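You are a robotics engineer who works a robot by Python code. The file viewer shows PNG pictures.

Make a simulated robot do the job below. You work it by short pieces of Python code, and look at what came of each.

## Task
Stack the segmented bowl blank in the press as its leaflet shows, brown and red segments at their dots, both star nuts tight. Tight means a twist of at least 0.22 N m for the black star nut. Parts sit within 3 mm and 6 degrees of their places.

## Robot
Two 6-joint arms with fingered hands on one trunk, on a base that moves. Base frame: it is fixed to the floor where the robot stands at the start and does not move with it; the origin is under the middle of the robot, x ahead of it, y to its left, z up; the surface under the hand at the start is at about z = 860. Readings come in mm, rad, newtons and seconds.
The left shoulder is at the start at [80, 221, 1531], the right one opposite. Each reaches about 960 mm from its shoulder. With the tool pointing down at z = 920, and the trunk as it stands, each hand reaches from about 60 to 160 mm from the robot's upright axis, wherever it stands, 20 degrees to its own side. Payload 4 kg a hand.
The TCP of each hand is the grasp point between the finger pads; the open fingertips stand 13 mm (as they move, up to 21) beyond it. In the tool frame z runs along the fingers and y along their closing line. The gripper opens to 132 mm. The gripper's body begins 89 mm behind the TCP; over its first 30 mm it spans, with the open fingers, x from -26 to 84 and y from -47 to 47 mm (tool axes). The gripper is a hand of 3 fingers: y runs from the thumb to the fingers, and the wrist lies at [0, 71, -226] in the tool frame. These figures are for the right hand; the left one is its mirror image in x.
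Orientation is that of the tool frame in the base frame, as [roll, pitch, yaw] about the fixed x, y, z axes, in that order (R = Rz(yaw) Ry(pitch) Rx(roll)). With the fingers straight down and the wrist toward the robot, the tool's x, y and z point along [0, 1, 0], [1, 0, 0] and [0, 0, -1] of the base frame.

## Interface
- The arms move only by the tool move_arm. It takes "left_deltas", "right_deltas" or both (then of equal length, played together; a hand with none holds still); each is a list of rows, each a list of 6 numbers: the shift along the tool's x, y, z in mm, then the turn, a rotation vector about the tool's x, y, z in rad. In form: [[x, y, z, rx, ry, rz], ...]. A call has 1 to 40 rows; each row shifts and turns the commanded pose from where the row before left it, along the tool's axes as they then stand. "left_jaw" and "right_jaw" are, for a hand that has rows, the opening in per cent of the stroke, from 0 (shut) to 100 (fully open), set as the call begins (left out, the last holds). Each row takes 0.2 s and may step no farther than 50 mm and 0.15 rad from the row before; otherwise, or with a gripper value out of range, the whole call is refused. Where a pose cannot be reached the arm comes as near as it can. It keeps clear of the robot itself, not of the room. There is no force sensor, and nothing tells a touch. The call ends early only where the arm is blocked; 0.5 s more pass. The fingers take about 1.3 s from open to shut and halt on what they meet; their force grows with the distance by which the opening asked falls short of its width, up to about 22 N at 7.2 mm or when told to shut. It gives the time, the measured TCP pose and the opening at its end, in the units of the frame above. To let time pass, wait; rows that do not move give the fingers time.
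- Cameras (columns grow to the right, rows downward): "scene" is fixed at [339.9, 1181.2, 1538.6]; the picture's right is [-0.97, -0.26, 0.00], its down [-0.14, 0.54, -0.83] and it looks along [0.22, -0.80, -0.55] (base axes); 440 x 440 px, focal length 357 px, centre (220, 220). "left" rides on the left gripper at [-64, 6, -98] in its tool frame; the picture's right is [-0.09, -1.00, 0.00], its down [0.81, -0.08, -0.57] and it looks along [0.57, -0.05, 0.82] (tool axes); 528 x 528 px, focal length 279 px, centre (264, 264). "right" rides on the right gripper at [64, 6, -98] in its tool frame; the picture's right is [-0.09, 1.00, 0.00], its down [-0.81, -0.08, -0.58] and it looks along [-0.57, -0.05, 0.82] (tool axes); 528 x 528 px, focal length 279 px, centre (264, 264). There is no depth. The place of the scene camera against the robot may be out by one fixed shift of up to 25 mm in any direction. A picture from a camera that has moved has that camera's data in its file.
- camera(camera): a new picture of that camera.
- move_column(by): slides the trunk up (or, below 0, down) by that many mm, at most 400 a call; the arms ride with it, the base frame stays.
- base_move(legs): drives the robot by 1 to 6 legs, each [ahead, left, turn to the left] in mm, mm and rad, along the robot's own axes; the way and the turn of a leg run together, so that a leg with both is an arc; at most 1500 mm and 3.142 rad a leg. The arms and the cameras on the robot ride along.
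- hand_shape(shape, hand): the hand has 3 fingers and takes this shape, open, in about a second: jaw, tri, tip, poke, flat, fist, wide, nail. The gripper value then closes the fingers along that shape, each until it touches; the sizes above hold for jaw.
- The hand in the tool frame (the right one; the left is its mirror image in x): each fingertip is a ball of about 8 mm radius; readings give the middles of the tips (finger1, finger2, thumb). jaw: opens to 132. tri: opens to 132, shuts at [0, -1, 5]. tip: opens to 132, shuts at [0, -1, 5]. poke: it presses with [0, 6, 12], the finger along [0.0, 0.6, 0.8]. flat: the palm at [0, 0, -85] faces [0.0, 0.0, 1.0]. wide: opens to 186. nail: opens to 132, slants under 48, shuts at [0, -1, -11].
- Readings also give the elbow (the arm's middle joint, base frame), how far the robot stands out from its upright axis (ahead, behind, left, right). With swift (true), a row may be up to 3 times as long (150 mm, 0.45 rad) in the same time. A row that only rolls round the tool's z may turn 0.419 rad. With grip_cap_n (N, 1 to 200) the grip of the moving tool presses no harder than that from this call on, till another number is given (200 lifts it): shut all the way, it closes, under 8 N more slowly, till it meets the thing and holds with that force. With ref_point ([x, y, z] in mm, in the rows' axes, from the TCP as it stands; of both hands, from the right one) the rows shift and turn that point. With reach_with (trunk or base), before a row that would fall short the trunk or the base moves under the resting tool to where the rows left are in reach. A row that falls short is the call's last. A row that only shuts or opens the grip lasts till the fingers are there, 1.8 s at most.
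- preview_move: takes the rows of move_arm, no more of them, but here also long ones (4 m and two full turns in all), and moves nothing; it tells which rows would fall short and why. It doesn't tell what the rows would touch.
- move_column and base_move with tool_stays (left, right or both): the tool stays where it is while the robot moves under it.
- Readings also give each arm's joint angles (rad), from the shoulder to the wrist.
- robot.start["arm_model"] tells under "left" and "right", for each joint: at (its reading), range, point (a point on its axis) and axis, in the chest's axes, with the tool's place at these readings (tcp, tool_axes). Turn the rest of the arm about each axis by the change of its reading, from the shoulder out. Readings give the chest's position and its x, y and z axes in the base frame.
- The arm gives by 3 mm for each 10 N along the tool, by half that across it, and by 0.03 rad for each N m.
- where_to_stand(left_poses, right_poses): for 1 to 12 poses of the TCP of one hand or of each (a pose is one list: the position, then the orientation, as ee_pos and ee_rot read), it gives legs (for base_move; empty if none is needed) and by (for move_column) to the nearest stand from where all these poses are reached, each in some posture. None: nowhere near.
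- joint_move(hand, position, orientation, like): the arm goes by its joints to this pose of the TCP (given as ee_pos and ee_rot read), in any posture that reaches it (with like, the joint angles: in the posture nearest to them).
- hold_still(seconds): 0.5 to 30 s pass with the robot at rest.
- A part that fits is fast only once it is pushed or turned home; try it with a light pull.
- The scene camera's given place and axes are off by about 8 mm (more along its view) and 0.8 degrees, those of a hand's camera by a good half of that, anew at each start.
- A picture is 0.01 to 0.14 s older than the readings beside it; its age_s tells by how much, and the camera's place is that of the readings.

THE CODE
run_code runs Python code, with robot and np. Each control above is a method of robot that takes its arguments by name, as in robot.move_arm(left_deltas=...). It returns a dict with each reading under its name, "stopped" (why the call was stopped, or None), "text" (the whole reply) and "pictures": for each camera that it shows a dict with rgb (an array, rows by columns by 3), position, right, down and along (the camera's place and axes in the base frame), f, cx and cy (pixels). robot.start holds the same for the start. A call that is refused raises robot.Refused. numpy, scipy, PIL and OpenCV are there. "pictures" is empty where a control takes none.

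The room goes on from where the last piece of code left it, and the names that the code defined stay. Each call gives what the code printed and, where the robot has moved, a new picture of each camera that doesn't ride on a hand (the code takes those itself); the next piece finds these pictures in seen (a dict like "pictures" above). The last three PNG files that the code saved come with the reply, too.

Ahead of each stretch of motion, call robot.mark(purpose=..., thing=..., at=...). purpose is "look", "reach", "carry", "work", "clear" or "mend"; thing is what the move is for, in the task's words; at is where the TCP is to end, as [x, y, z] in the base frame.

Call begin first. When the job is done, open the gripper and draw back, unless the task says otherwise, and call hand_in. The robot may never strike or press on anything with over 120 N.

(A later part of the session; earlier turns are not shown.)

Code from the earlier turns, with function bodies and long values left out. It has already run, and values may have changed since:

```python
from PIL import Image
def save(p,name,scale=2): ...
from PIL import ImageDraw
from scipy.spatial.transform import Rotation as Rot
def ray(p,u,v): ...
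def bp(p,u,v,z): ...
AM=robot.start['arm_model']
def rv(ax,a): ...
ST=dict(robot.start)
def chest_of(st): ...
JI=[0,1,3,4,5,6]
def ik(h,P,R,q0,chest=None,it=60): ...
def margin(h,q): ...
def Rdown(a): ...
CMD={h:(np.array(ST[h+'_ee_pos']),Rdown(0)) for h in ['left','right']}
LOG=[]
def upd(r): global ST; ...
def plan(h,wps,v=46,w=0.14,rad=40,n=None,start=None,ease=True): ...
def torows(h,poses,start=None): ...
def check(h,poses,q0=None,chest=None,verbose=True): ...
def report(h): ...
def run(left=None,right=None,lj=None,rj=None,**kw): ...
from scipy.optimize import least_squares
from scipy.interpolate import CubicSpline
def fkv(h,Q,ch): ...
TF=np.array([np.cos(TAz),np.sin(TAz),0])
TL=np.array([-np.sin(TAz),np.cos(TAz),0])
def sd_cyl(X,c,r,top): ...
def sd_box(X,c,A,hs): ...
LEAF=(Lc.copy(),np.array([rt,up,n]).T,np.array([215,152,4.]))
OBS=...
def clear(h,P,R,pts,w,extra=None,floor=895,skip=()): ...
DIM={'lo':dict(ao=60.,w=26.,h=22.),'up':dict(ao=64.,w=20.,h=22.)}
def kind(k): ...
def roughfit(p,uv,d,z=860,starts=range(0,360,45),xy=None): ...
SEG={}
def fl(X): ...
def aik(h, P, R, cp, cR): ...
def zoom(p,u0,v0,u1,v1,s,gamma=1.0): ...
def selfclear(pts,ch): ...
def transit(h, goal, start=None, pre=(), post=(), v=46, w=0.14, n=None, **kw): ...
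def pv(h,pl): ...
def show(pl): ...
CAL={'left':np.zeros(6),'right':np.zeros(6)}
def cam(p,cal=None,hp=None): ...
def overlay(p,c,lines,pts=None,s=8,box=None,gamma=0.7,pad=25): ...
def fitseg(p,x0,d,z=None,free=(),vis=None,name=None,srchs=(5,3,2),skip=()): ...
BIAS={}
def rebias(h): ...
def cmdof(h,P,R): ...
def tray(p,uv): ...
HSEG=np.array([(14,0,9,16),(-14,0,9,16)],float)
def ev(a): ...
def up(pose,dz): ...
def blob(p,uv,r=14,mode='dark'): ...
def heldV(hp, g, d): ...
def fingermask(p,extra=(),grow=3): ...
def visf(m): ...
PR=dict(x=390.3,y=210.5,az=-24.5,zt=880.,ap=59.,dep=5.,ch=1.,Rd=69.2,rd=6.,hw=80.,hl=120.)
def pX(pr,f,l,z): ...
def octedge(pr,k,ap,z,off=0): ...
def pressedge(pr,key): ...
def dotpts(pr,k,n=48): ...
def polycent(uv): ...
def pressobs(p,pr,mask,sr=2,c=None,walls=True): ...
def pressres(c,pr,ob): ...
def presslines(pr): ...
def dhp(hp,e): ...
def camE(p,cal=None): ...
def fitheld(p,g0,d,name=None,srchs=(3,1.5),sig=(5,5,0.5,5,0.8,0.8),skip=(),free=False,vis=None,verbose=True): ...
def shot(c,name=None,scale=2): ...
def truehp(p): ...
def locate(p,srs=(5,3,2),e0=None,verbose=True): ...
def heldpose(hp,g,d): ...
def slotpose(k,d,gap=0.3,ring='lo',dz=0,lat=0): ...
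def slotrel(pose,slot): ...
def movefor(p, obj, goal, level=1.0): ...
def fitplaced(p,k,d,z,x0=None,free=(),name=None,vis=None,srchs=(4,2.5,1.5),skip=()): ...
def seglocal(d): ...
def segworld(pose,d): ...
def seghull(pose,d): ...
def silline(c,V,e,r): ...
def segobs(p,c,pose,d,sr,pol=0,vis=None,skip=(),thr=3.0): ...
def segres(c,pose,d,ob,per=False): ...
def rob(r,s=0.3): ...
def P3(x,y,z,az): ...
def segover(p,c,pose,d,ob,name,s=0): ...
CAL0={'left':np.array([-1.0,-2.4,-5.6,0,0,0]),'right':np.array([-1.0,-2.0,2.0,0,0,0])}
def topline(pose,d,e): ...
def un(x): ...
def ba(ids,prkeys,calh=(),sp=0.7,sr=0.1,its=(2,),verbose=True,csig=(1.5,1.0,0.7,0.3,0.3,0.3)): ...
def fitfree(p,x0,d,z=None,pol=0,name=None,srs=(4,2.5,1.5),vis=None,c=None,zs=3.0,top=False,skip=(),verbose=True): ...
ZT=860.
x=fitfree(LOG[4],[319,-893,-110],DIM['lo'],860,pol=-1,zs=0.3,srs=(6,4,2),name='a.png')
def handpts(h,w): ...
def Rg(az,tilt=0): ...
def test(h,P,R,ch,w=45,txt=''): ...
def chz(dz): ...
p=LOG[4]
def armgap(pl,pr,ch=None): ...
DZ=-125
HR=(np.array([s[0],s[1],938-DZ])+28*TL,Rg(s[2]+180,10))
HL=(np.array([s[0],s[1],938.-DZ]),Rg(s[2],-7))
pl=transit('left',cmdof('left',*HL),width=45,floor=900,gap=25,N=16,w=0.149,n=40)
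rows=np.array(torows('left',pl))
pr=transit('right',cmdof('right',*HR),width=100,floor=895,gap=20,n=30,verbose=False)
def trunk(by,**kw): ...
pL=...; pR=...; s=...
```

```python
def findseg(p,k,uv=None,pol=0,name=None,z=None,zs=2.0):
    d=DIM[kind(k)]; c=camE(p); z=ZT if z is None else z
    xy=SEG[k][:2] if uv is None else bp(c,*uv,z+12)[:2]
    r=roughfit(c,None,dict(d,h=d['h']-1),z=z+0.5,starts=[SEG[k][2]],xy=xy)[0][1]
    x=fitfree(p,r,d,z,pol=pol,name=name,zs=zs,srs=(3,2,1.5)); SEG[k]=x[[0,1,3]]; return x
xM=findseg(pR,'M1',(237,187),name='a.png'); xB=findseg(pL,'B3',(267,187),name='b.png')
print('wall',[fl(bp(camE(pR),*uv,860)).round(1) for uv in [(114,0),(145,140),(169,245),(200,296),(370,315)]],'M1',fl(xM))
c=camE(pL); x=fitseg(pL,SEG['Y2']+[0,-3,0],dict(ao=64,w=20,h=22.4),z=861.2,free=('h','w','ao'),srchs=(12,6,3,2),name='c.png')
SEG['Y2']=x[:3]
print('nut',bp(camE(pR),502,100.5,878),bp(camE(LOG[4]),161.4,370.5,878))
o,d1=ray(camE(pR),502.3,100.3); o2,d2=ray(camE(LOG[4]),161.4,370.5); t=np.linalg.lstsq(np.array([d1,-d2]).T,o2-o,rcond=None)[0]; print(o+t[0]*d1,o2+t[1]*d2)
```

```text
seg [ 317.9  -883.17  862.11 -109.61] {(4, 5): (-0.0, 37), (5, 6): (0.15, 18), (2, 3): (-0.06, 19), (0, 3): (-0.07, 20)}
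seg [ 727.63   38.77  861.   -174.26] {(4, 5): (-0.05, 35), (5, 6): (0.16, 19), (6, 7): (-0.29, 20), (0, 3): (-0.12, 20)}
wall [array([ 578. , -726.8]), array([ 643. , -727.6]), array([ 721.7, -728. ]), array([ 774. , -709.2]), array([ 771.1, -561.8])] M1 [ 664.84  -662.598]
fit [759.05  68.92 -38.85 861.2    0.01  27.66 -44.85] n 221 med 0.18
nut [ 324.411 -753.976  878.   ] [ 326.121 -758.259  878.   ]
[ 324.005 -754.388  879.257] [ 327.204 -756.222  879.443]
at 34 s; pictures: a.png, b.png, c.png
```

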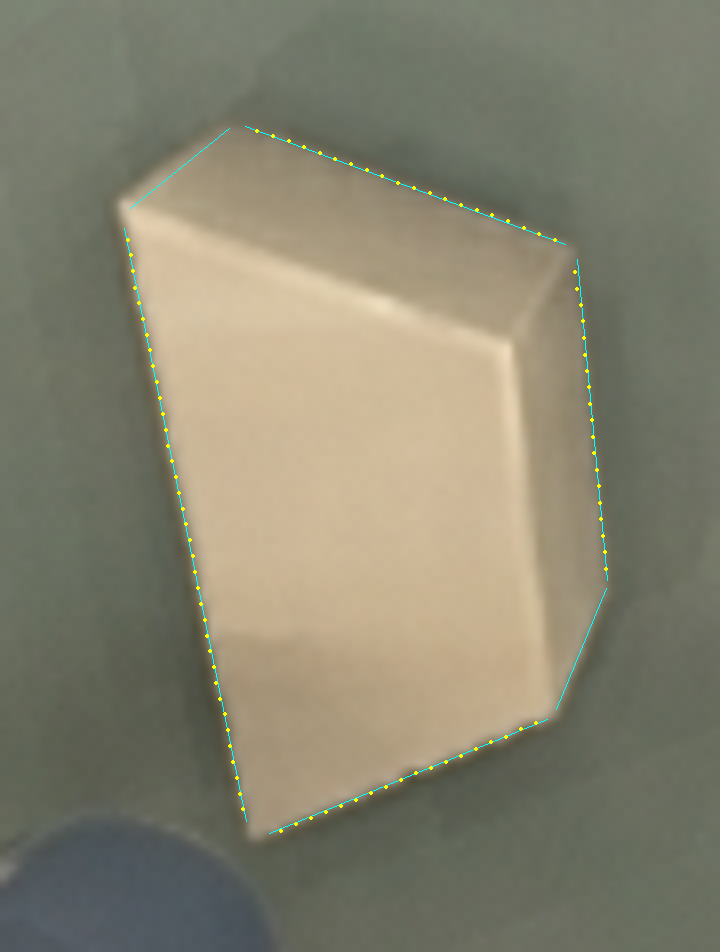

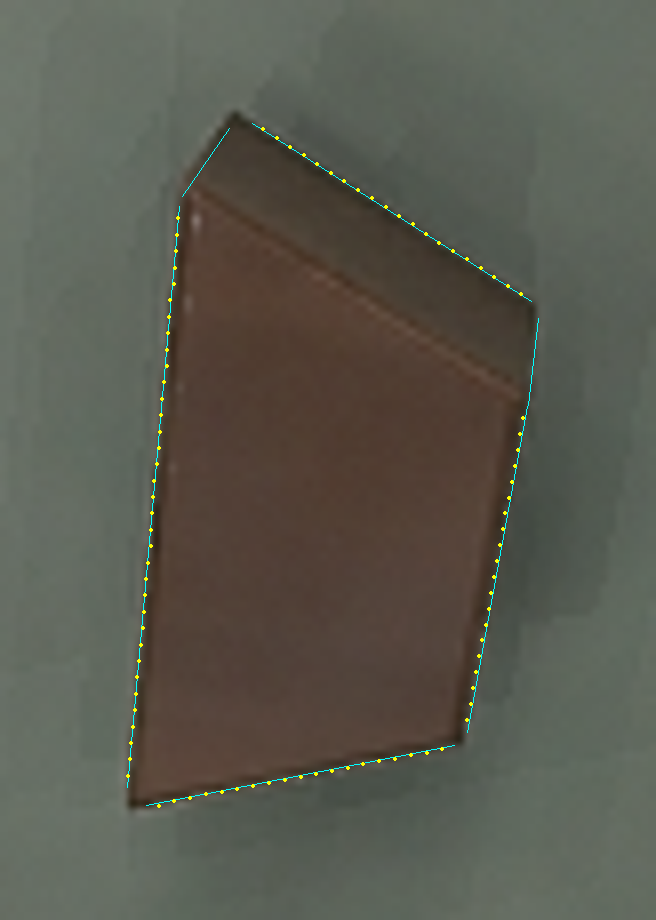

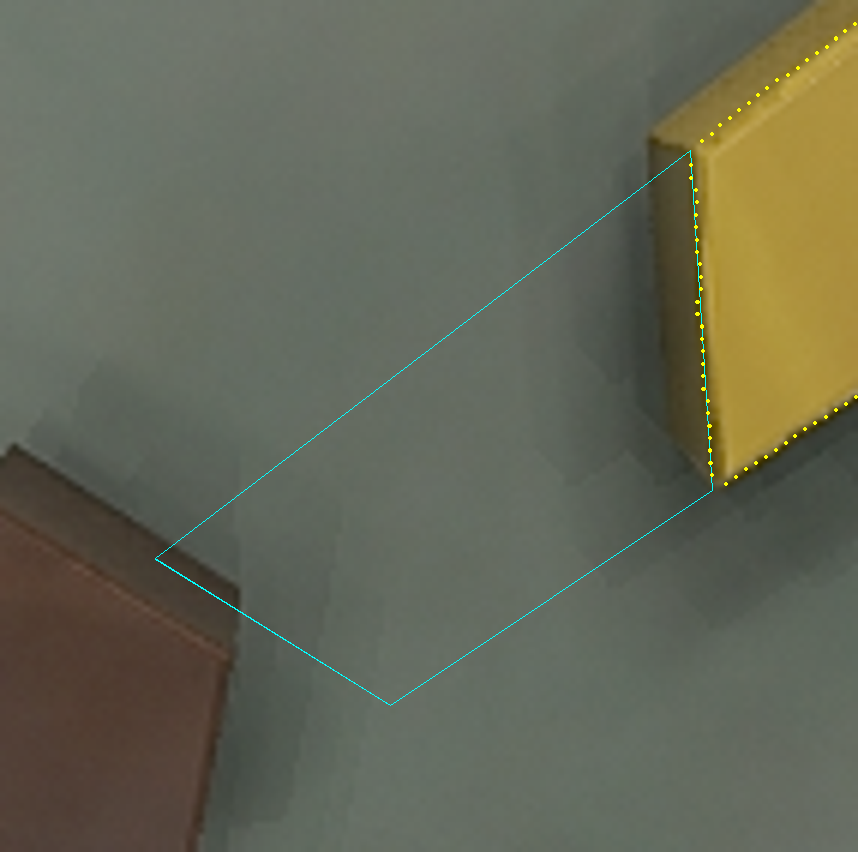

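```python
c=camE(pL); T=np.array([bp(c,u/2,v/2,884) for u,v in [(748,297),(978,141),(890,70),(737,183)]]); o=T[0]+T[1]-T[2]-T[3]
print([round(np.linalg.norm(T[i]-T[(i+1)%4]),1) for i in range(4)],np.linalg.norm(o)/2,T.mean(0),np.degrees(np.arctan2(o[1],o[0])))
SEG['Y2']=np.r_[T.mean(0)[:2],np.degrees(np.arctan2(o[1],o[0]))]
def rel(p,P,R):
    # commanded pose that brings the hand from where picture p shows it to P,R
    hp=truehp(p); return (p['cmd'][0]+np.array(P,float)-hp[0],R@hp[1].T@p['cmd'][1])
GR=rel(pR,[xM[0],xM[1],882.3],Rg(xM[3]+180,10)); GL=rel(pL,[xB[0],xB[1],882.],Rg(xB[3],-7))
test('right',*GR,chest_of(ST),40); test('left',*GL,chest_of(ST),46)
pr=plan('right',[up(GR,27),GR],v=20,rad=8); pl=plan('left',[up(GL,27),GL],v=20,rad=8,n=len(pr))
run(left=pl,right=pr)
pR2=shot('right'); pL2=shot('left')
xM2=fitfree(pR2,xM[[0,1,3]],DIM['lo'],861,srs=(8,4,2,1.5),name='a.png'); xB2=fitfree(pL2,xB[[0,1,3]],DIM['lo'],861,srs=(8,4,2,1.5),name='b.png')
for p,x in ((pR2,xM2),(pL2,xB2)): P,R=p['hp']; print(R.T@(x[:3]+[0,0,17]-P),P[2]-x[2])
save(pR2,'r.png')
```

```text
[np.float64(53.3), np.float64(25.7), np.float64(33.9), np.float64(26.5)] 24.17849846014445 [782.969 107.35  884.   ] -37.910118812042285
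 right margin 0.27 q [ 1.11  0.77 -0.    0.69 -0.76 -0.93 -2.04] self 353.0 {'wall2': 2}
 left margin 0.26 q [-0.3   0.81 -0.    0.68 -0.26 -0.97 -2.65] self 328.0 {}
left t 35.0 pos [726.3  37.1 881.6] err [-2.6  1.   2.6] rot err deg [-0.14  0.2   0.26] w 45.8 stopped None
right t 35.0 pos [ 318.6 -881.9  880.3] err [-0.2  3.4  0.6] rot err deg [ 0.13 -0.19 -0.14] w 39.8 stopped None
seg [ 317.2  -883.58  860.67 -109.66] {(4, 5): (-0.06, 46), (5, 6): (0.12, 25), (2, 3): (-0.37, 21), (0, 3): (-0.08, 29)}
seg [ 726.98   39.02  860.34 -174.19] {(4, 5): (-0.11, 44), (5, 6): (0.16, 25), (6, 7): (-0.62, 25), (0, 3): (-0.1, 27)}
[ 0.791 -0.812  3.583] 20.388737174230755
[-1.451 -0.049  4.342] 21.314746282338547
at 35 s; pictures: scene, a.png, b.png, r.png
```

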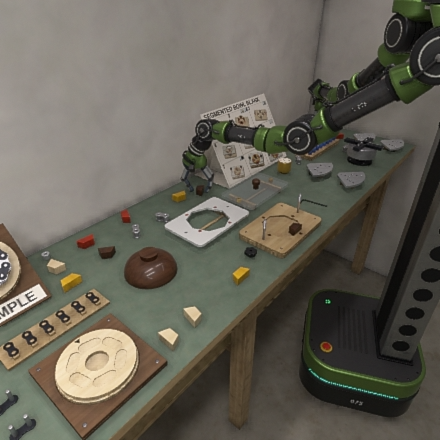

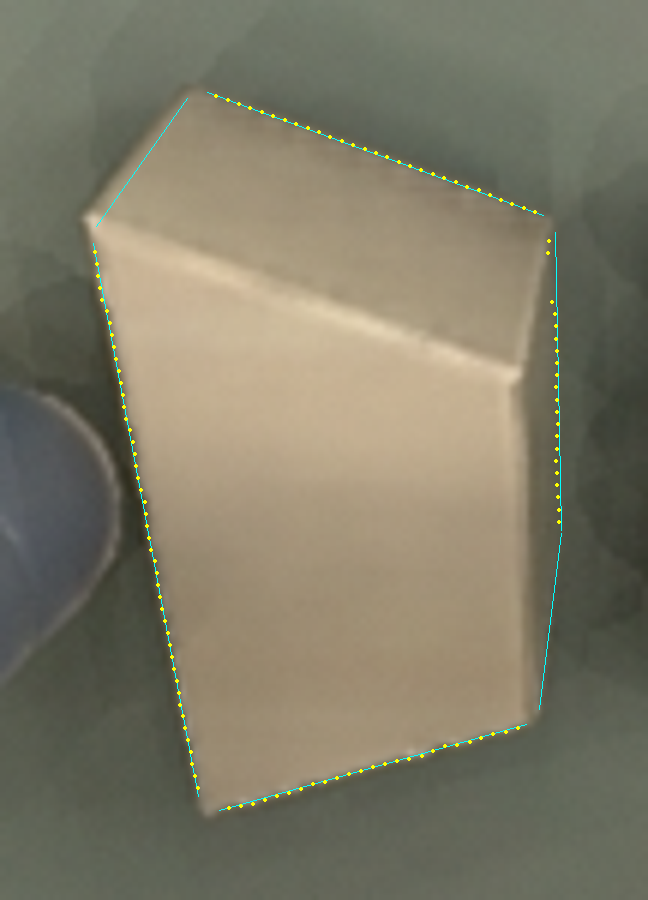

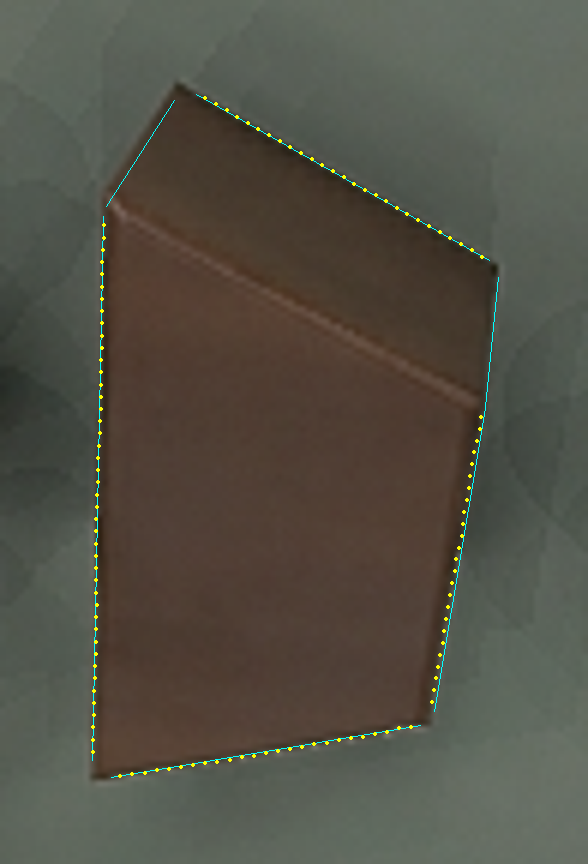

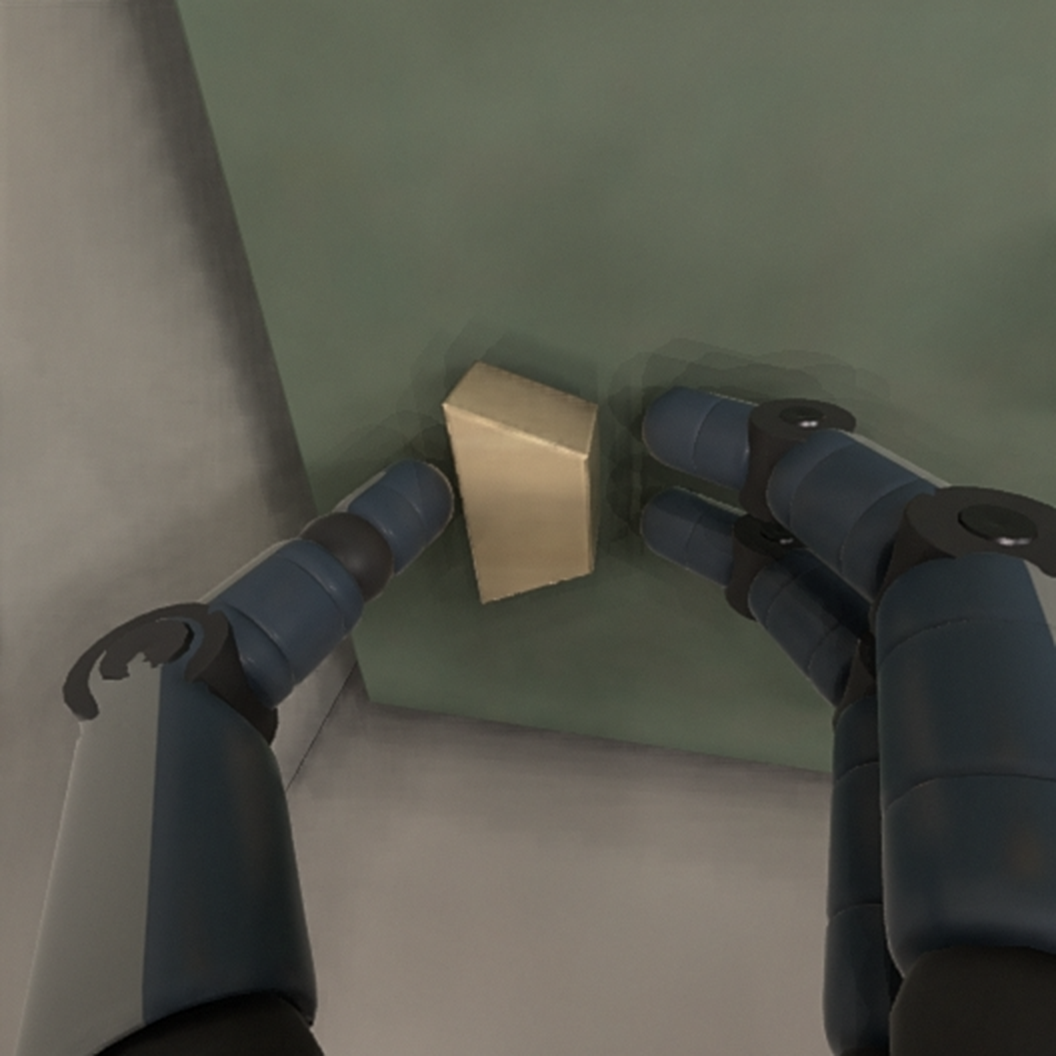

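```python
W=Image.new('RGB',(1400,1260)); W.paste(zoom(pR2,300,180,440,320,5,0.55),(0,0)); W.paste(zoom(pL2,90,175,230,315,5,0.55),(700,0))
d_=ImageDraw.Draw(W)
W=W.crop((0,0,1400,700)); W.save('a.png')
zoom(pR2,355,190,435,320,9,0.5).save('b.png'); zoom(pL2,105,185,185,315,9,0.5).save('c.png')
def knuck(p,uvs):
    D=[tray(p,uv) for uv in uvs]; o=D[0][0]; sg=np.sign(o[0])
    def res(x):
        xs=x[0]+sg*np.array([12+x[1],12-x[1],-12+x[1],-12-x[1]])
        return np.concatenate([np.cross(np.array([xx,x[2],x[3]])-o,dd) for xx,(o_,dd) in zip(xs,D)])
    s=least_squares(res,[0,9,40,-8]); print('middle x, half length, y, z',s.x.round(2),np.abs(s.fun).max().round(2))
knuck(LOG[6],[(921/6,170+205/6),(954/6,170+418/6),(970/6,170+520/6),(997/6,170+700/6)])
```

```text
middle x, half length, y, z [-0.38  7.86 39.96 -6.43] 0.25
at 35 s; pictures: a.png, b.png, c.png
```

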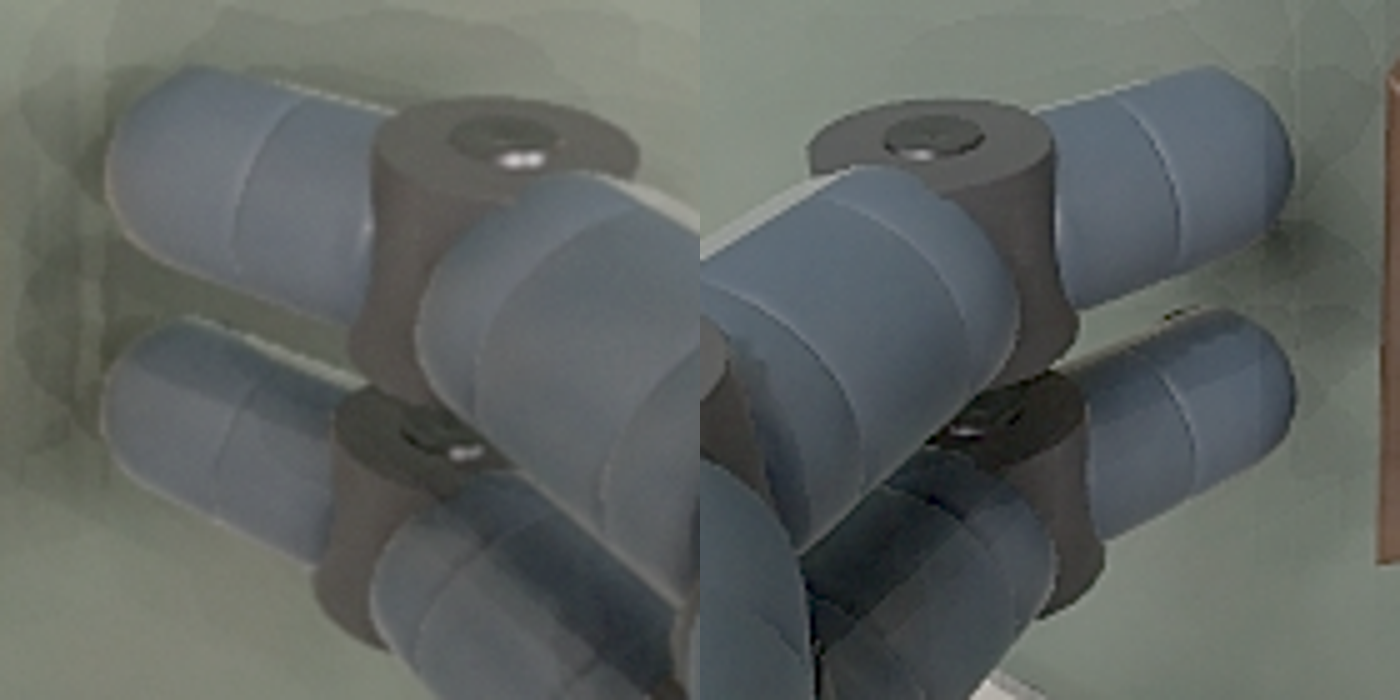

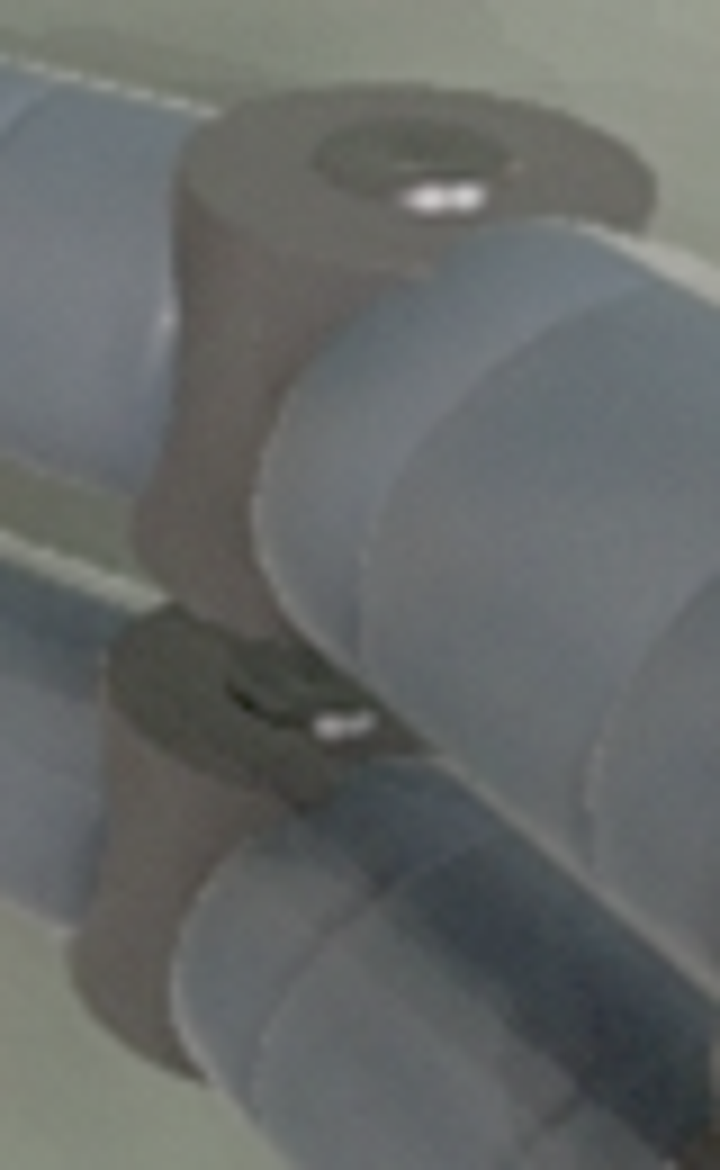

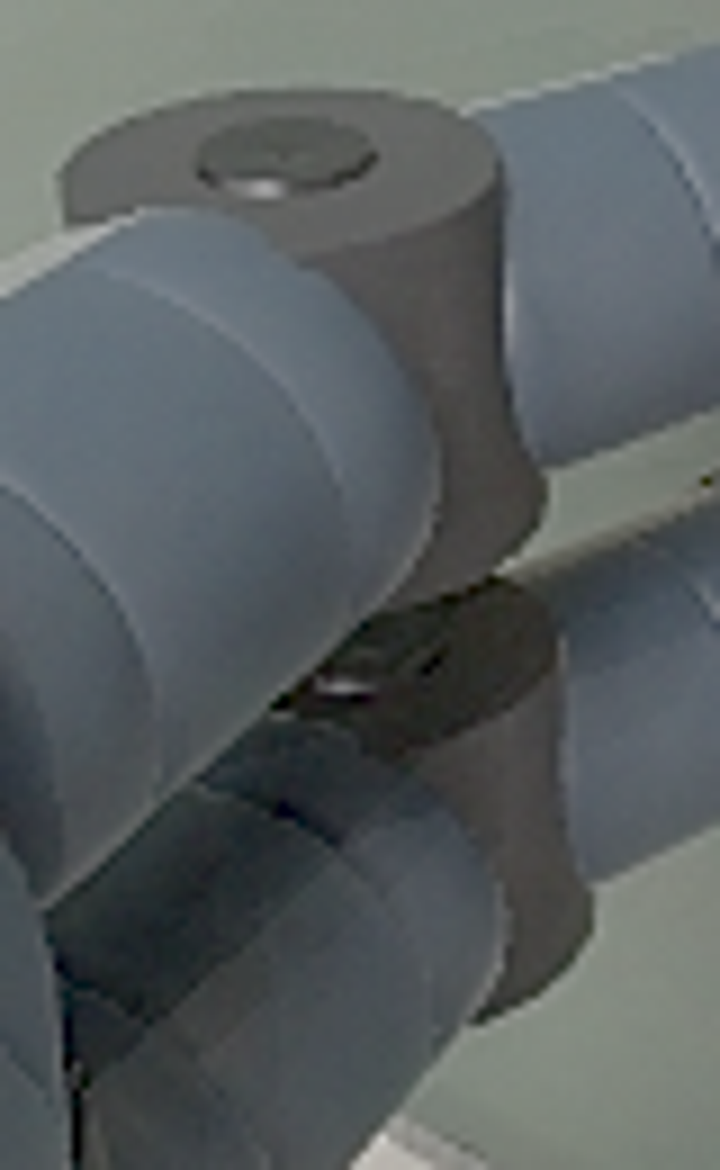

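```python
knuck(pL2,[(105+u/9,185+v/9) for u,v in [(503,178),(548,500),(558,635),(594,920)]])
knuck(pR2,[(355+u/9,190+v/9) for u,v in [(176,178),(135,525),(107,678),(70,970)]])
for p,hub,e1,e2,sg in [(pL2,(105+286/9,185+155/9),(105+60/9,185+195/9),(105+503/9,185+178/9),-1),(pR2,(355+411/9,190+158/9),(355+657/9,190+200/9),(355+176/9,190+178/9),1)]:
    out=[]
    for uv,xx in ((hub,21),(e1,20),(e2,20)):
        o,dd=tray(p,uv); out.append(o+dd*(sg*xx-o[0])/dd[0])
    print(p['cam'],np.array(out).round(1).tolist(),np.linalg.norm(out[1]-out[2]).round(2),p['st'][p['cam']+'_fingertips'])
```

```text
middle x, half length, y, z [ 0.88  8.28 38.24 -4.35] 0.42
middle x, half length, y, z [ 0.27  8.05 38.15 -7.43] 0.32
left [[-21.0, 45.4, -8.2], [-20.0, 53.0, -11.5], [-20.0, 37.4, -6.5]] 16.37 [[-11.4, 31.3, 5.0], [11.8, 30.2, 5.4], [-0.2, -31.3, 4.1]]
right [[21.0, 45.7, -9.3], [20.0, 53.4, -12.4], [20.0, 38.0, -7.3]] 16.22 [[11.5, 28.3, 5.1], [-12.0, 27.0, 4.8], [0.2, -29.0, 4.3]]
at 35 s; pictures: none, as the robot has not moved
```

```python
CAL0['right']=np.array([-0.8,-5.0,2.5,0,0,0]); CAL['right']=CAL0['right'].copy()
DIM['lo']=dict(ao=59.2,w=25.9,h=24.8,r=1.3)
def gpose(hp,g):
    # g: foot centre in the tool frame and turn (rotvec, deg) of the segment's frame in the tool frame
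    return hp[0]+hp[1]@g[0],hp[1]@g[1]
def toG(hp,pose): return hp[1].T@(pose[0]-hp[0]),hp[1].T@pose[1]
def fitgrip(p,g0,d,pol=0,name=None,srs=(4,2,1.5),sig=(4,4,0.5,1.0,1.0,4),vis=None,skip=(),verbose=True):
    c=cam(p); b=gpose(p['hp'],g0); ctr=b[0]+b[1]@[0,0,17]
    def ps(y):
        R=b[1]@Rot.from_rotvec(np.radians(y[3:])).as_matrix(); return ctr+b[1]@y[:3]-R@[0,0,17],R
    y=np.zeros(6)
    for sr in srs:
        ob=segobs(p,c,ps(y),d,sr,pol,vis,skip)
        y=least_squares(lambda y:np.r_[rob(segres(c,ps(y),d,ob))*0.35,y/np.array(sig)],y).x
    if verbose: print('grip change',y.round(2),segres(c,ps(y),d,ob,True))
    if name: segover(p,c,ps(y),d,ob,name)
    return toG(p['hp'],ps(y))
xM2=fitfree(pR2,xM2[[0,1,3]]-np.r_[3*ev(70)[:2],0],DIM['lo'],860,srs=(4,2,1.5))
GRIP={'right':toG(pR2['hp'],P3(*xM2)),'left':toG(pL2['hp'],P3(*xB2))}
run(left=[CMD['left']],right=[CMD['right']],lj=0,rj=0,grip_cap_n=10)
pR3=shot('right'); pL3=shot('left')
GRIP['right']=fitgrip(pR3,(GRIP['right'][0]+[0,3,0],GRIP['right'][1]),DIM['lo'],name='a.png'); GRIP['left']=fitgrip(pL3,GRIP['left'],DIM['lo'],name='b.png')
print(GRIP,ST['right_fingertips'],ST['left_fingertips'])
```

```text
seg [ 315.94 -886.4   860.78 -109.65] {(4, 5): (-0.01, 46), (5, 6): (0.02, 25), (2, 3): (-0.05, 22), (0, 3): (-0.03, 29)}
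left t 36.5 pos [726.3  37.2 881.4] err [-2.6  1.1  2.4] rot err deg [-0.14  0.2   0.26] w 24.0 stopped None
right t 36.5 pos [ 318.7 -881.9  880.6] err [-0.1  3.4  0.9] rot err deg [ 0.08 -0.17 -0.14] w 24.4 stopped None
grip change [-0.94  0.53  0.45  0.42 -2.18  0.11] {(4, 5): (0.02, 45), (5, 6): (0.17, 26), (2, 3): (-0.41, 17), (0, 3): (-0.16, 29)}
grip change [-0.6   0.23  0.55  0.07  0.3  -0.08] {(4, 5): (0.04, 44), (5, 6): (0.14, 25), (6, 7): (-0.04, 25), (0, 3): (-0.07, 27)}
{'right': (array([ 0.401,  2.298, 20.236]), array([[-0.002, -1.   ,  0.006],
       [-0.991,  0.001, -0.137],
       [ 0.136, -0.006, -0.991]])), 'left': (array([-1.205, -2.789, 20.581]), array([[-0.005,  1.   , -0.001],
       [ 0.991,  0.005,  0.13 ],
       [ 0.13 ,  0.   , -0.991]]))} [[11.9, 20.1, 5.9], [-11.6, 19.2, 5.1], [0.1, -18.8, 3.2]] [[-11.8, 19.4, 5.5], [12.1, 19.0, 4.5], [-0.9, -19.5, 2.8]]
at 37 s; pictures: scene, a.png, b.png
```

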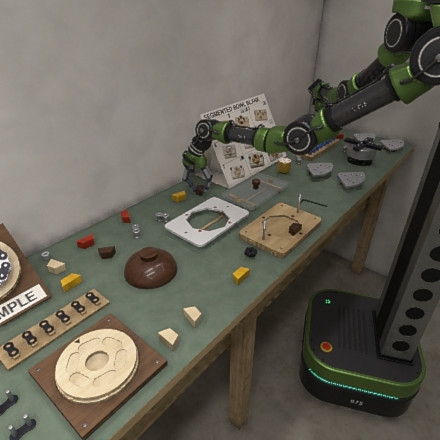

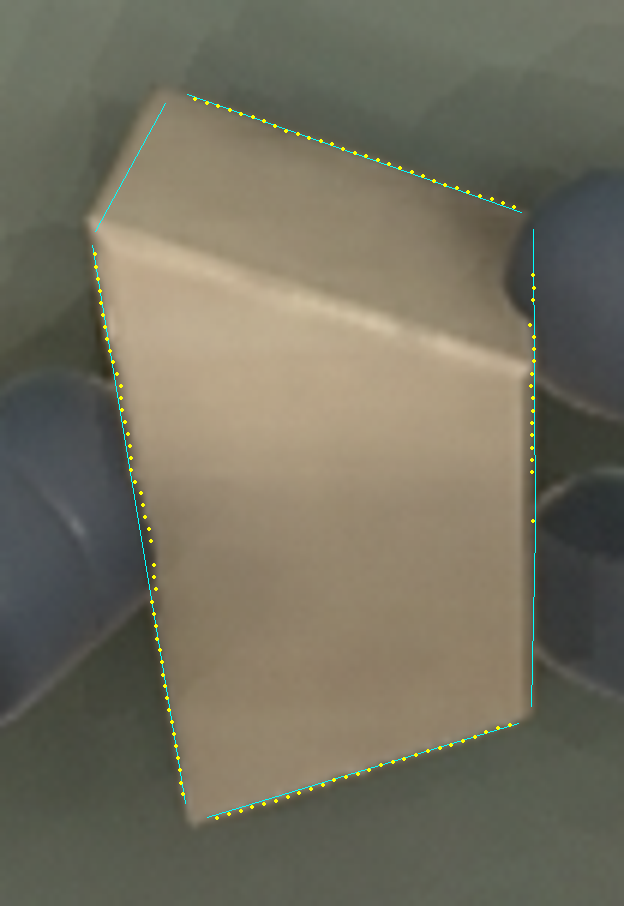

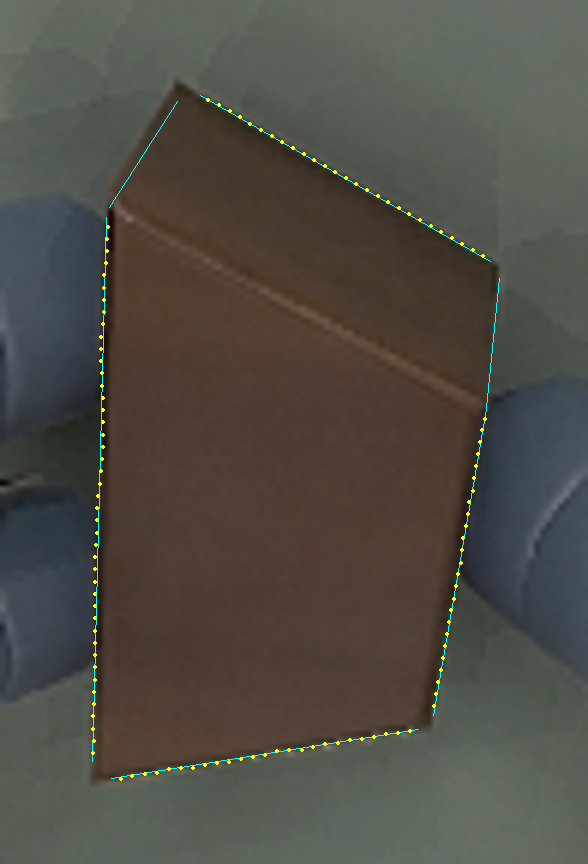

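```python
S=slotpose(7,DIM['lo'])
robot.mark(purpose='carry',thing='pale segment',at=[float(S[0][0]),float(S[0][1]),896.])
trunk(115)
pR4=shot('right'); pL4=shot('left')
GRIP['right']=fitgrip(pR4,GRIP['right'],DIM['lo'],name='a.png'); GRIP['left']=fitgrip(pL4,GRIP['left'],DIM['lo'])
def handfor(g,goal): R=goal[1]@g[1].T; return goal[0]-R@g[0],R
PLACED={4:(slotpose(4,DIM['lo'],0.3,lat=0.9)[0],rv([0,0,1],np.radians(PR['az']+181.5)))}
OBS['ring']=lambda X:sd_cyl(X,(PR['x'],PR['y']),62,900)
rebias('right'); rebias('left')
HR=handfor(GRIP['right'],slotpose(7,DIM['lo'],0.6,dz=45))
HL=(np.array([620,330,1010.]),Rg(-125,-7))
pr=transit('right',cmdof('right',*HR),width=24,extra=HSEG,floor=900,gap=15,up1=25,N=16,post=[cmdof('right',*up(HR,-27))])
pl=transit('left',cmdof('left',*HL),width=24,extra=HSEG,floor=900,gap=20)
print(armgap([CMD['left']],pr).min(),armgap(pl,pr)); show(pr[::2]); pv('right',pr); pv('left',pl); check('right',pr)
```

```text
trunk [  0.6   0.  114.8] None [-774.0, 66.0]
left t 38.6 pos [727.1  36.  996.3] err [-1.8 -0.1  2.3] rot err deg [-0.14  0.2   0.26] w 24.0 stopped None
right t 38.6 pos [ 318.  -881.4  994.6] err [-0.8  3.9 -0.1] rot err deg [ 0.17 -0.08 -0.14] w 24.0 stopped None
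grip change [ 0.46 -0.45  0.01  0.01 -1.15 -0.06] {(4, 5): (0.01, 45), (5, 6): (0.03, 26), (2, 3): (-0.17, 19), (0, 3): (-0.02, 29)}
grip change [-0.13  0.02  0.12  0.17 -0.3   0.06] {(4, 5): (0.0, 44), (5, 6): (0.06, 25), (6, 7): (-0.0, 25), (0, 3): (-0.03, 27)}
right clear {'leaf': 14, 'leafback': 10, 'wall': 17, 'wall2': 7, 'knob': 11, 'press': 32, 'ring': 14, 'floor': 14} margin [0.75 1.31 0.66 1.52 0.03 0.96] tilt 40.0 zmax 1078.0
left clear {} margin [1.57 1.36 0.66 2.45 0.59 0.35] tilt 7.0 zmax 1008.0
-30.0 [313. 317. 320. 322. 322. 322. 322. 322. 322. 322. 322. 322. 322. 322. 322. 309. 270. 229. 185. 140.  95.  54.  16. -23. -54. -57. -38.]
[ 336. -872.  996.] az 67 tilt 13
[ 399. -809. 1009.] az 55 tilt 24
[ 444. -733. 1030.] az 44 tilt 34
[ 471. -648. 1053.] az 37 tilt 39
[ 480. -559. 1070.] az 40 tilt 38
[ 484. -468. 1078.] az 52 tilt 31
[ 499. -386. 1066.] az 67 tilt 21
[ 515. -302. 1040.] az 81 tilt 13
[ 525. -215. 1011.] az 92 tilt 9
[ 524. -127.  986.] az 100 tilt 8
[507. -39. 967.] az 106 tilt 9
[476.  46. 955.] az 110 tilt 10
[433. 127. 946.] az 112 tilt 8
[410. 161. 912.] az 111 tilt 7
right hand would fall short: row 20, 21, 22, 23, 24, 25, 26 (row 20: the arm would meet the other arm; short by 7.0 mm and 0.0 rad; another posture of the arm reaches the last pose; with reach_with the robot looks for a place from which the rows are in reach)
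every row is in reach
right n 27 min margin [0.8  1.31 0.73 1.53 0.03 1.06] max dq 0.19 err 0.0001 end q [-1.01  0.55  0.    0.85 -0.66 -1.9  -0.98]
at 39 s; pictures: scene, a.png
```

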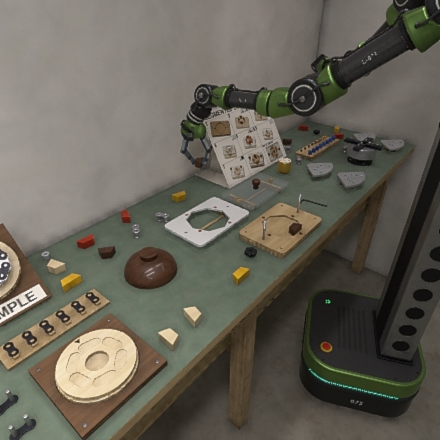

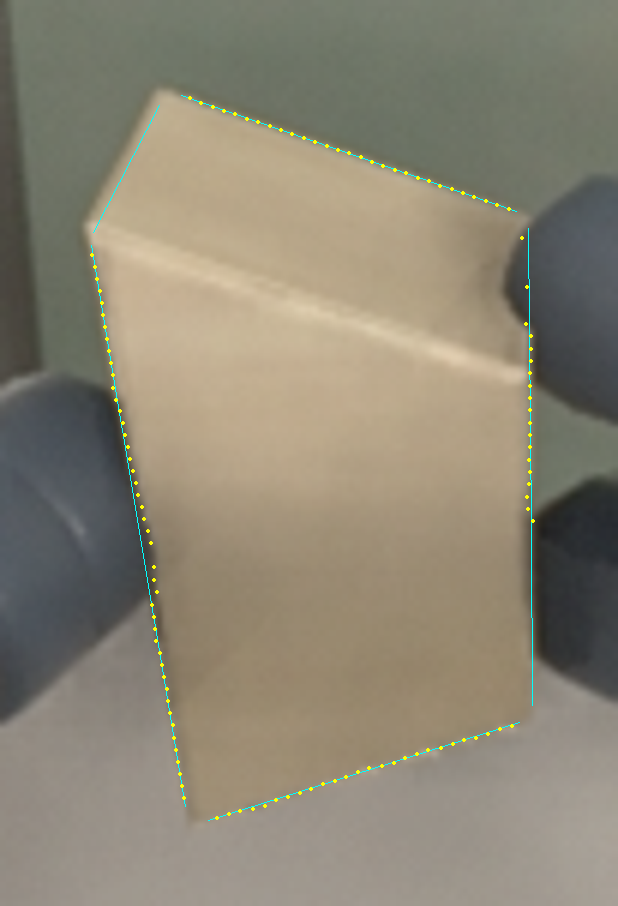

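```python
def azof(R): return np.degrees(np.arctan2(R[...,1,1]-R[...,0,0],R[...,0,1]+R[...,1,0]))
def optpath(h,a,b,qa=None,qb=None,chest=None,w=60,extra=None,floor=895,N=14,up0=0,up1=0,skip=(),gap=12,tilt=0.0,verbose=True,bump=0):
    ch=chest or chest_of(ST)
    qa,_=ik(h,a[0],a[1],qa,ch); qb,_=ik(h,b[0],b[1],qb,ch)
    rg=np.array(AM[h]['range'])[JI]; tt=np.linspace(0,1,N+1)[:,None]
    QJ=qa+tt*(qb-qa)
    _,RJ,_=fkv(h,qa+np.linspace(0,1,60)[:,None]*(qb-qa),ch); azs=np.degrees(np.unwrap(np.radians(azof(RJ))))
    ta=Rot.from_matrix(Rdown(azs[0]).T@a[1]).as_rotvec(); tb=Rot.from_matrix(Rdown(azs[-1]).T@b[1]).as_rotvec()
    PCa=a[0]+tt*(b[0]-a[0])+np.sin(np.pi*tt)*np.array([0,0,bump]); RCa=np.array([Rdown(azs[0]+t*(azs[-1]-azs[0]))@Rot.from_rotvec(ta+t*(tb-ta)).as_matrix() for t in tt[:,0]])
    QC=aik(h,PCa,RCa,*ch)[0]; QC[:,JI]=np.clip(QC[:,JI],rg[:,0]+0.05,rg[:,1]-0.05); QC[0]=qa; QC[-1]=qb
    m0=np.minimum(0.08,np.minimum(margin(h,qa),margin(h,qb)))
    L=np.linalg.norm(b[0]-a[0])/N
    _,_,pe=fkv(h,np.array([qa,qb]),ch); s0=min(8,selfclear(pe,ch).min())
    def res(x):
        Q=QJ.copy(); Q[1:-1,JI]=x.reshape(-1,6)
        Qd=np.empty((2*N+1,7)); Qd[::2]=Q; Qd[1::2]=(Q[1:]+Q[:-1])/2
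        Pd,Rd,pts=fkv(h,Qd,ch); P=Pd[::2]; R=Rd[::2]
        dP=np.diff(P,axis=0)/46; dR=np.diff(R,axis=0).reshape(N,9)/0.14/1.414
        dq=np.diff(Q,axis=0)[:,JI]/0.45
        ext=[]
        if up0: ext.append(2*(dP[0]-np.array([0,0,min(up0,L*0.8)/46]))*np.array([1,1,0.5]))
        if up1: ext.append(2*(dP[-1]+np.array([0,0,min(up1,L*0.8)/46]))*np.array([1,1,0.5]))
        lim=np.maximum(0,m0-np.minimum(Q[1:-1][:,JI]-rg[:,0],rg[:,1]-Q[1:-1][:,JI]))*100
        D=clear(h,Pd[1:-1],Rd[1:-1],pts[1:-1],w,extra,floor,skip)
        ob=np.maximum(0,gap-np.min(np.stack(list(D.values())),0))*0.3
        se=np.maximum(0,s0-selfclear(pts[1:-1],ch))*0.3
        return np.concatenate([dP.ravel(),dR.ravel()*0.8,dq.ravel(),np.diff(dP,axis=0).ravel()*1.2,np.diff(dR,axis=0).ravel()*0.8,lim.ravel(),ob.ravel(),se,(R[:,:2,2]*(0.5+tilt)).ravel()]+ext)
    sols=[least_squares(res,Qi[1:-1][:,JI].ravel(),max_nfev=70,xtol=1e-5,ftol=2e-5) for Qi in (QC,QJ)]
    s=min(sols,key=lambda s:s.cost)
    Q=QJ.copy(); Q[1:-1,JI]=s.x.reshape(-1,6)
    Qd=CubicSpline(np.arange(N+1),Q)(np.linspace(0,N,8*N+1))
    P,R,pts=fkv(h,Qd,ch); P[0],R[0]=a; P[-1],R[-1]=b
    if verbose:
        D=clear(h,P,R,pts,w,extra,floor,skip)
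        print(h,'clear',{k:round(v.min()) for k,v in D.items() if v.min()<30},'margin',np.min([margin(h,q) for q in Qd]).round(2),'self',selfclear(pts,ch).min().round(),'tilt',np.degrees(np.arccos(-R[:,2,2].max())).round(),'zmax',P[:,2].max().round(),'len',np.linalg.norm(np.diff(P,axis=0),axis=1).sum().round(),np.linalg.norm(b[0]-a[0]).round())
    return list(P),list(R)
OBS['leaf']=lambda X:sd_box(X,*LEAF)-20
HL=(np.array([560,480,1010.]),Rg(-105,-7))
pr=transit('right',cmdof('right',*HR),width=24,extra=HSEG,floor=900,gap=18,up1=25,N=16,post=[cmdof('right',*up(HR,-27))],bump=20)
pl=transit('left',cmdof('left',*HL),width=24,extra=HSEG,floor=900,gap=20)
print(armgap(pl,pr)); show(pr[::2]); check('right',pr)
print(robot.preview_move(left_deltas=torows('left',pl+[pl[-1]]*(len(pr)-len(pl))),right_deltas=torows('right',pr))['text'][:300])
```

```text
right clear {'wall2': 7, 'glue': 18, 'ring': 14, 'floor': 14} margin 0.03 self 74.0 tilt 10.0 zmax 995.0 len 1061.0 1051.0
left clear {} margin 0.35 self 251.0 tilt 8.0 zmax 1008.0 len 476.0 475.0
[313. 316. 320. 322. 322. 322. 322. 322. 322. 322. 322. 322. 322. 322. 322. 319. 279. 239. 199. 157. 115.  72.  28.  -5.   6.]
[ 325. -864.  992.] az 71 tilt 10
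[ 347. -776.  983.] az 74 tilt 9
[ 366. -687.  978.] az 77 tilt 9
[ 382. -598.  975.] az 81 tilt 8
[ 395. -508.  974.] az 85 tilt 7
[ 406. -418.  974.] az 89 tilt 6
[ 415. -328.  975.] az 93 tilt 5
[ 422. -237.  974.] az 97 tilt 4
[ 426. -146.  969.] az 102 tilt 3
[428. -56. 961.] az 106 tilt 2
[427.  34. 954.] az 109 tilt 3
[419. 125. 948.] az 112 tilt 4
[410. 161. 912.] az 111 tilt 7
right n 25 min margin [0.78 1.04 0.63 2.08 0.03 0.84] max dq 0.27 err 0.0001 end q [-1.01  0.55  0.    0.85 -0.66 -1.9  -0.98]
every row is in reach
left fingertips at the last pose, as now bent (base frame): [[542.0, 465.0, 1008.0], [565.0, 459.0, 1008.0], [564.0, 499.0, 1005.0]]
right fingertips at the last pose, as now bent (base frame): [[392.0, 178.0, 907.0], [415.0, 185.0, 907.0], [417.0, 145.0, 913.0]]
at 39 s; pictures: scene
```

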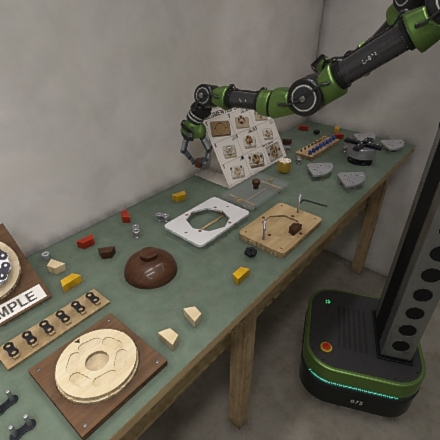

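```python
HL=(np.array([530,520,1010.]),Rg(-105,-7))
pl=transit('left',cmdof('left',*HL),width=24,extra=HSEG,floor=900,gap=20,n=20,verbose=False)
run(left=pl,right=pr)
def pressshot(h,d=None,name=None,srs=(10,6,3,2),e0=None,extra=()):
    p=shot(h,name); ex=[seghull(P,DIM['lo']) for k,P in PLACED.items()]+list(extra)
    if d is not None: ex.append(seghull(gpose(p['hp'],GRIP[h]),d))
    p['mask']=fingermask(p,ex); locate(p,srs=srs,e0=e0); return p
p=pressshot('right',DIM['lo'],'r.png')
overlay(p,camE(p),presslines(PR),s=2,box=(0,0,528,528),gamma=1).save('a.png')
GRIP['right']=fitgrip(p,GRIP['right'],DIM['lo'],name='b.png')
```

```text
left t 45.0 pos [ 529.1  522.9 1011. ] err [-1.5  3.2  3.3] rot err deg [0.34 0.06 0.16] w 24.4 stopped None
right t 45.0 pos [411.5 164.9 916.2] err [1.1 4.3 3.9] rot err deg [-0.03  0.04 -0.21] w 23.6 stopped None
locate 26 [ 3.    4.64  0.47 -0.14 -0.17  0.23] n 88 rms 0.06 [('dot', 3), ('side', 0), ('side', 3), ('wb', 3), ('wt', 0), ('wt', 3)]
grip change [-0.04  0.54  0.36 -0.19 -0.47  0.17] {(4, 5): (0.01, 46), (5, 6): (0.12, 25), (2, 3): (-0.25, 14), (0, 3): (-0.05, 28)}
at 45 s; pictures: scene, r.png, a.png, b.png
```

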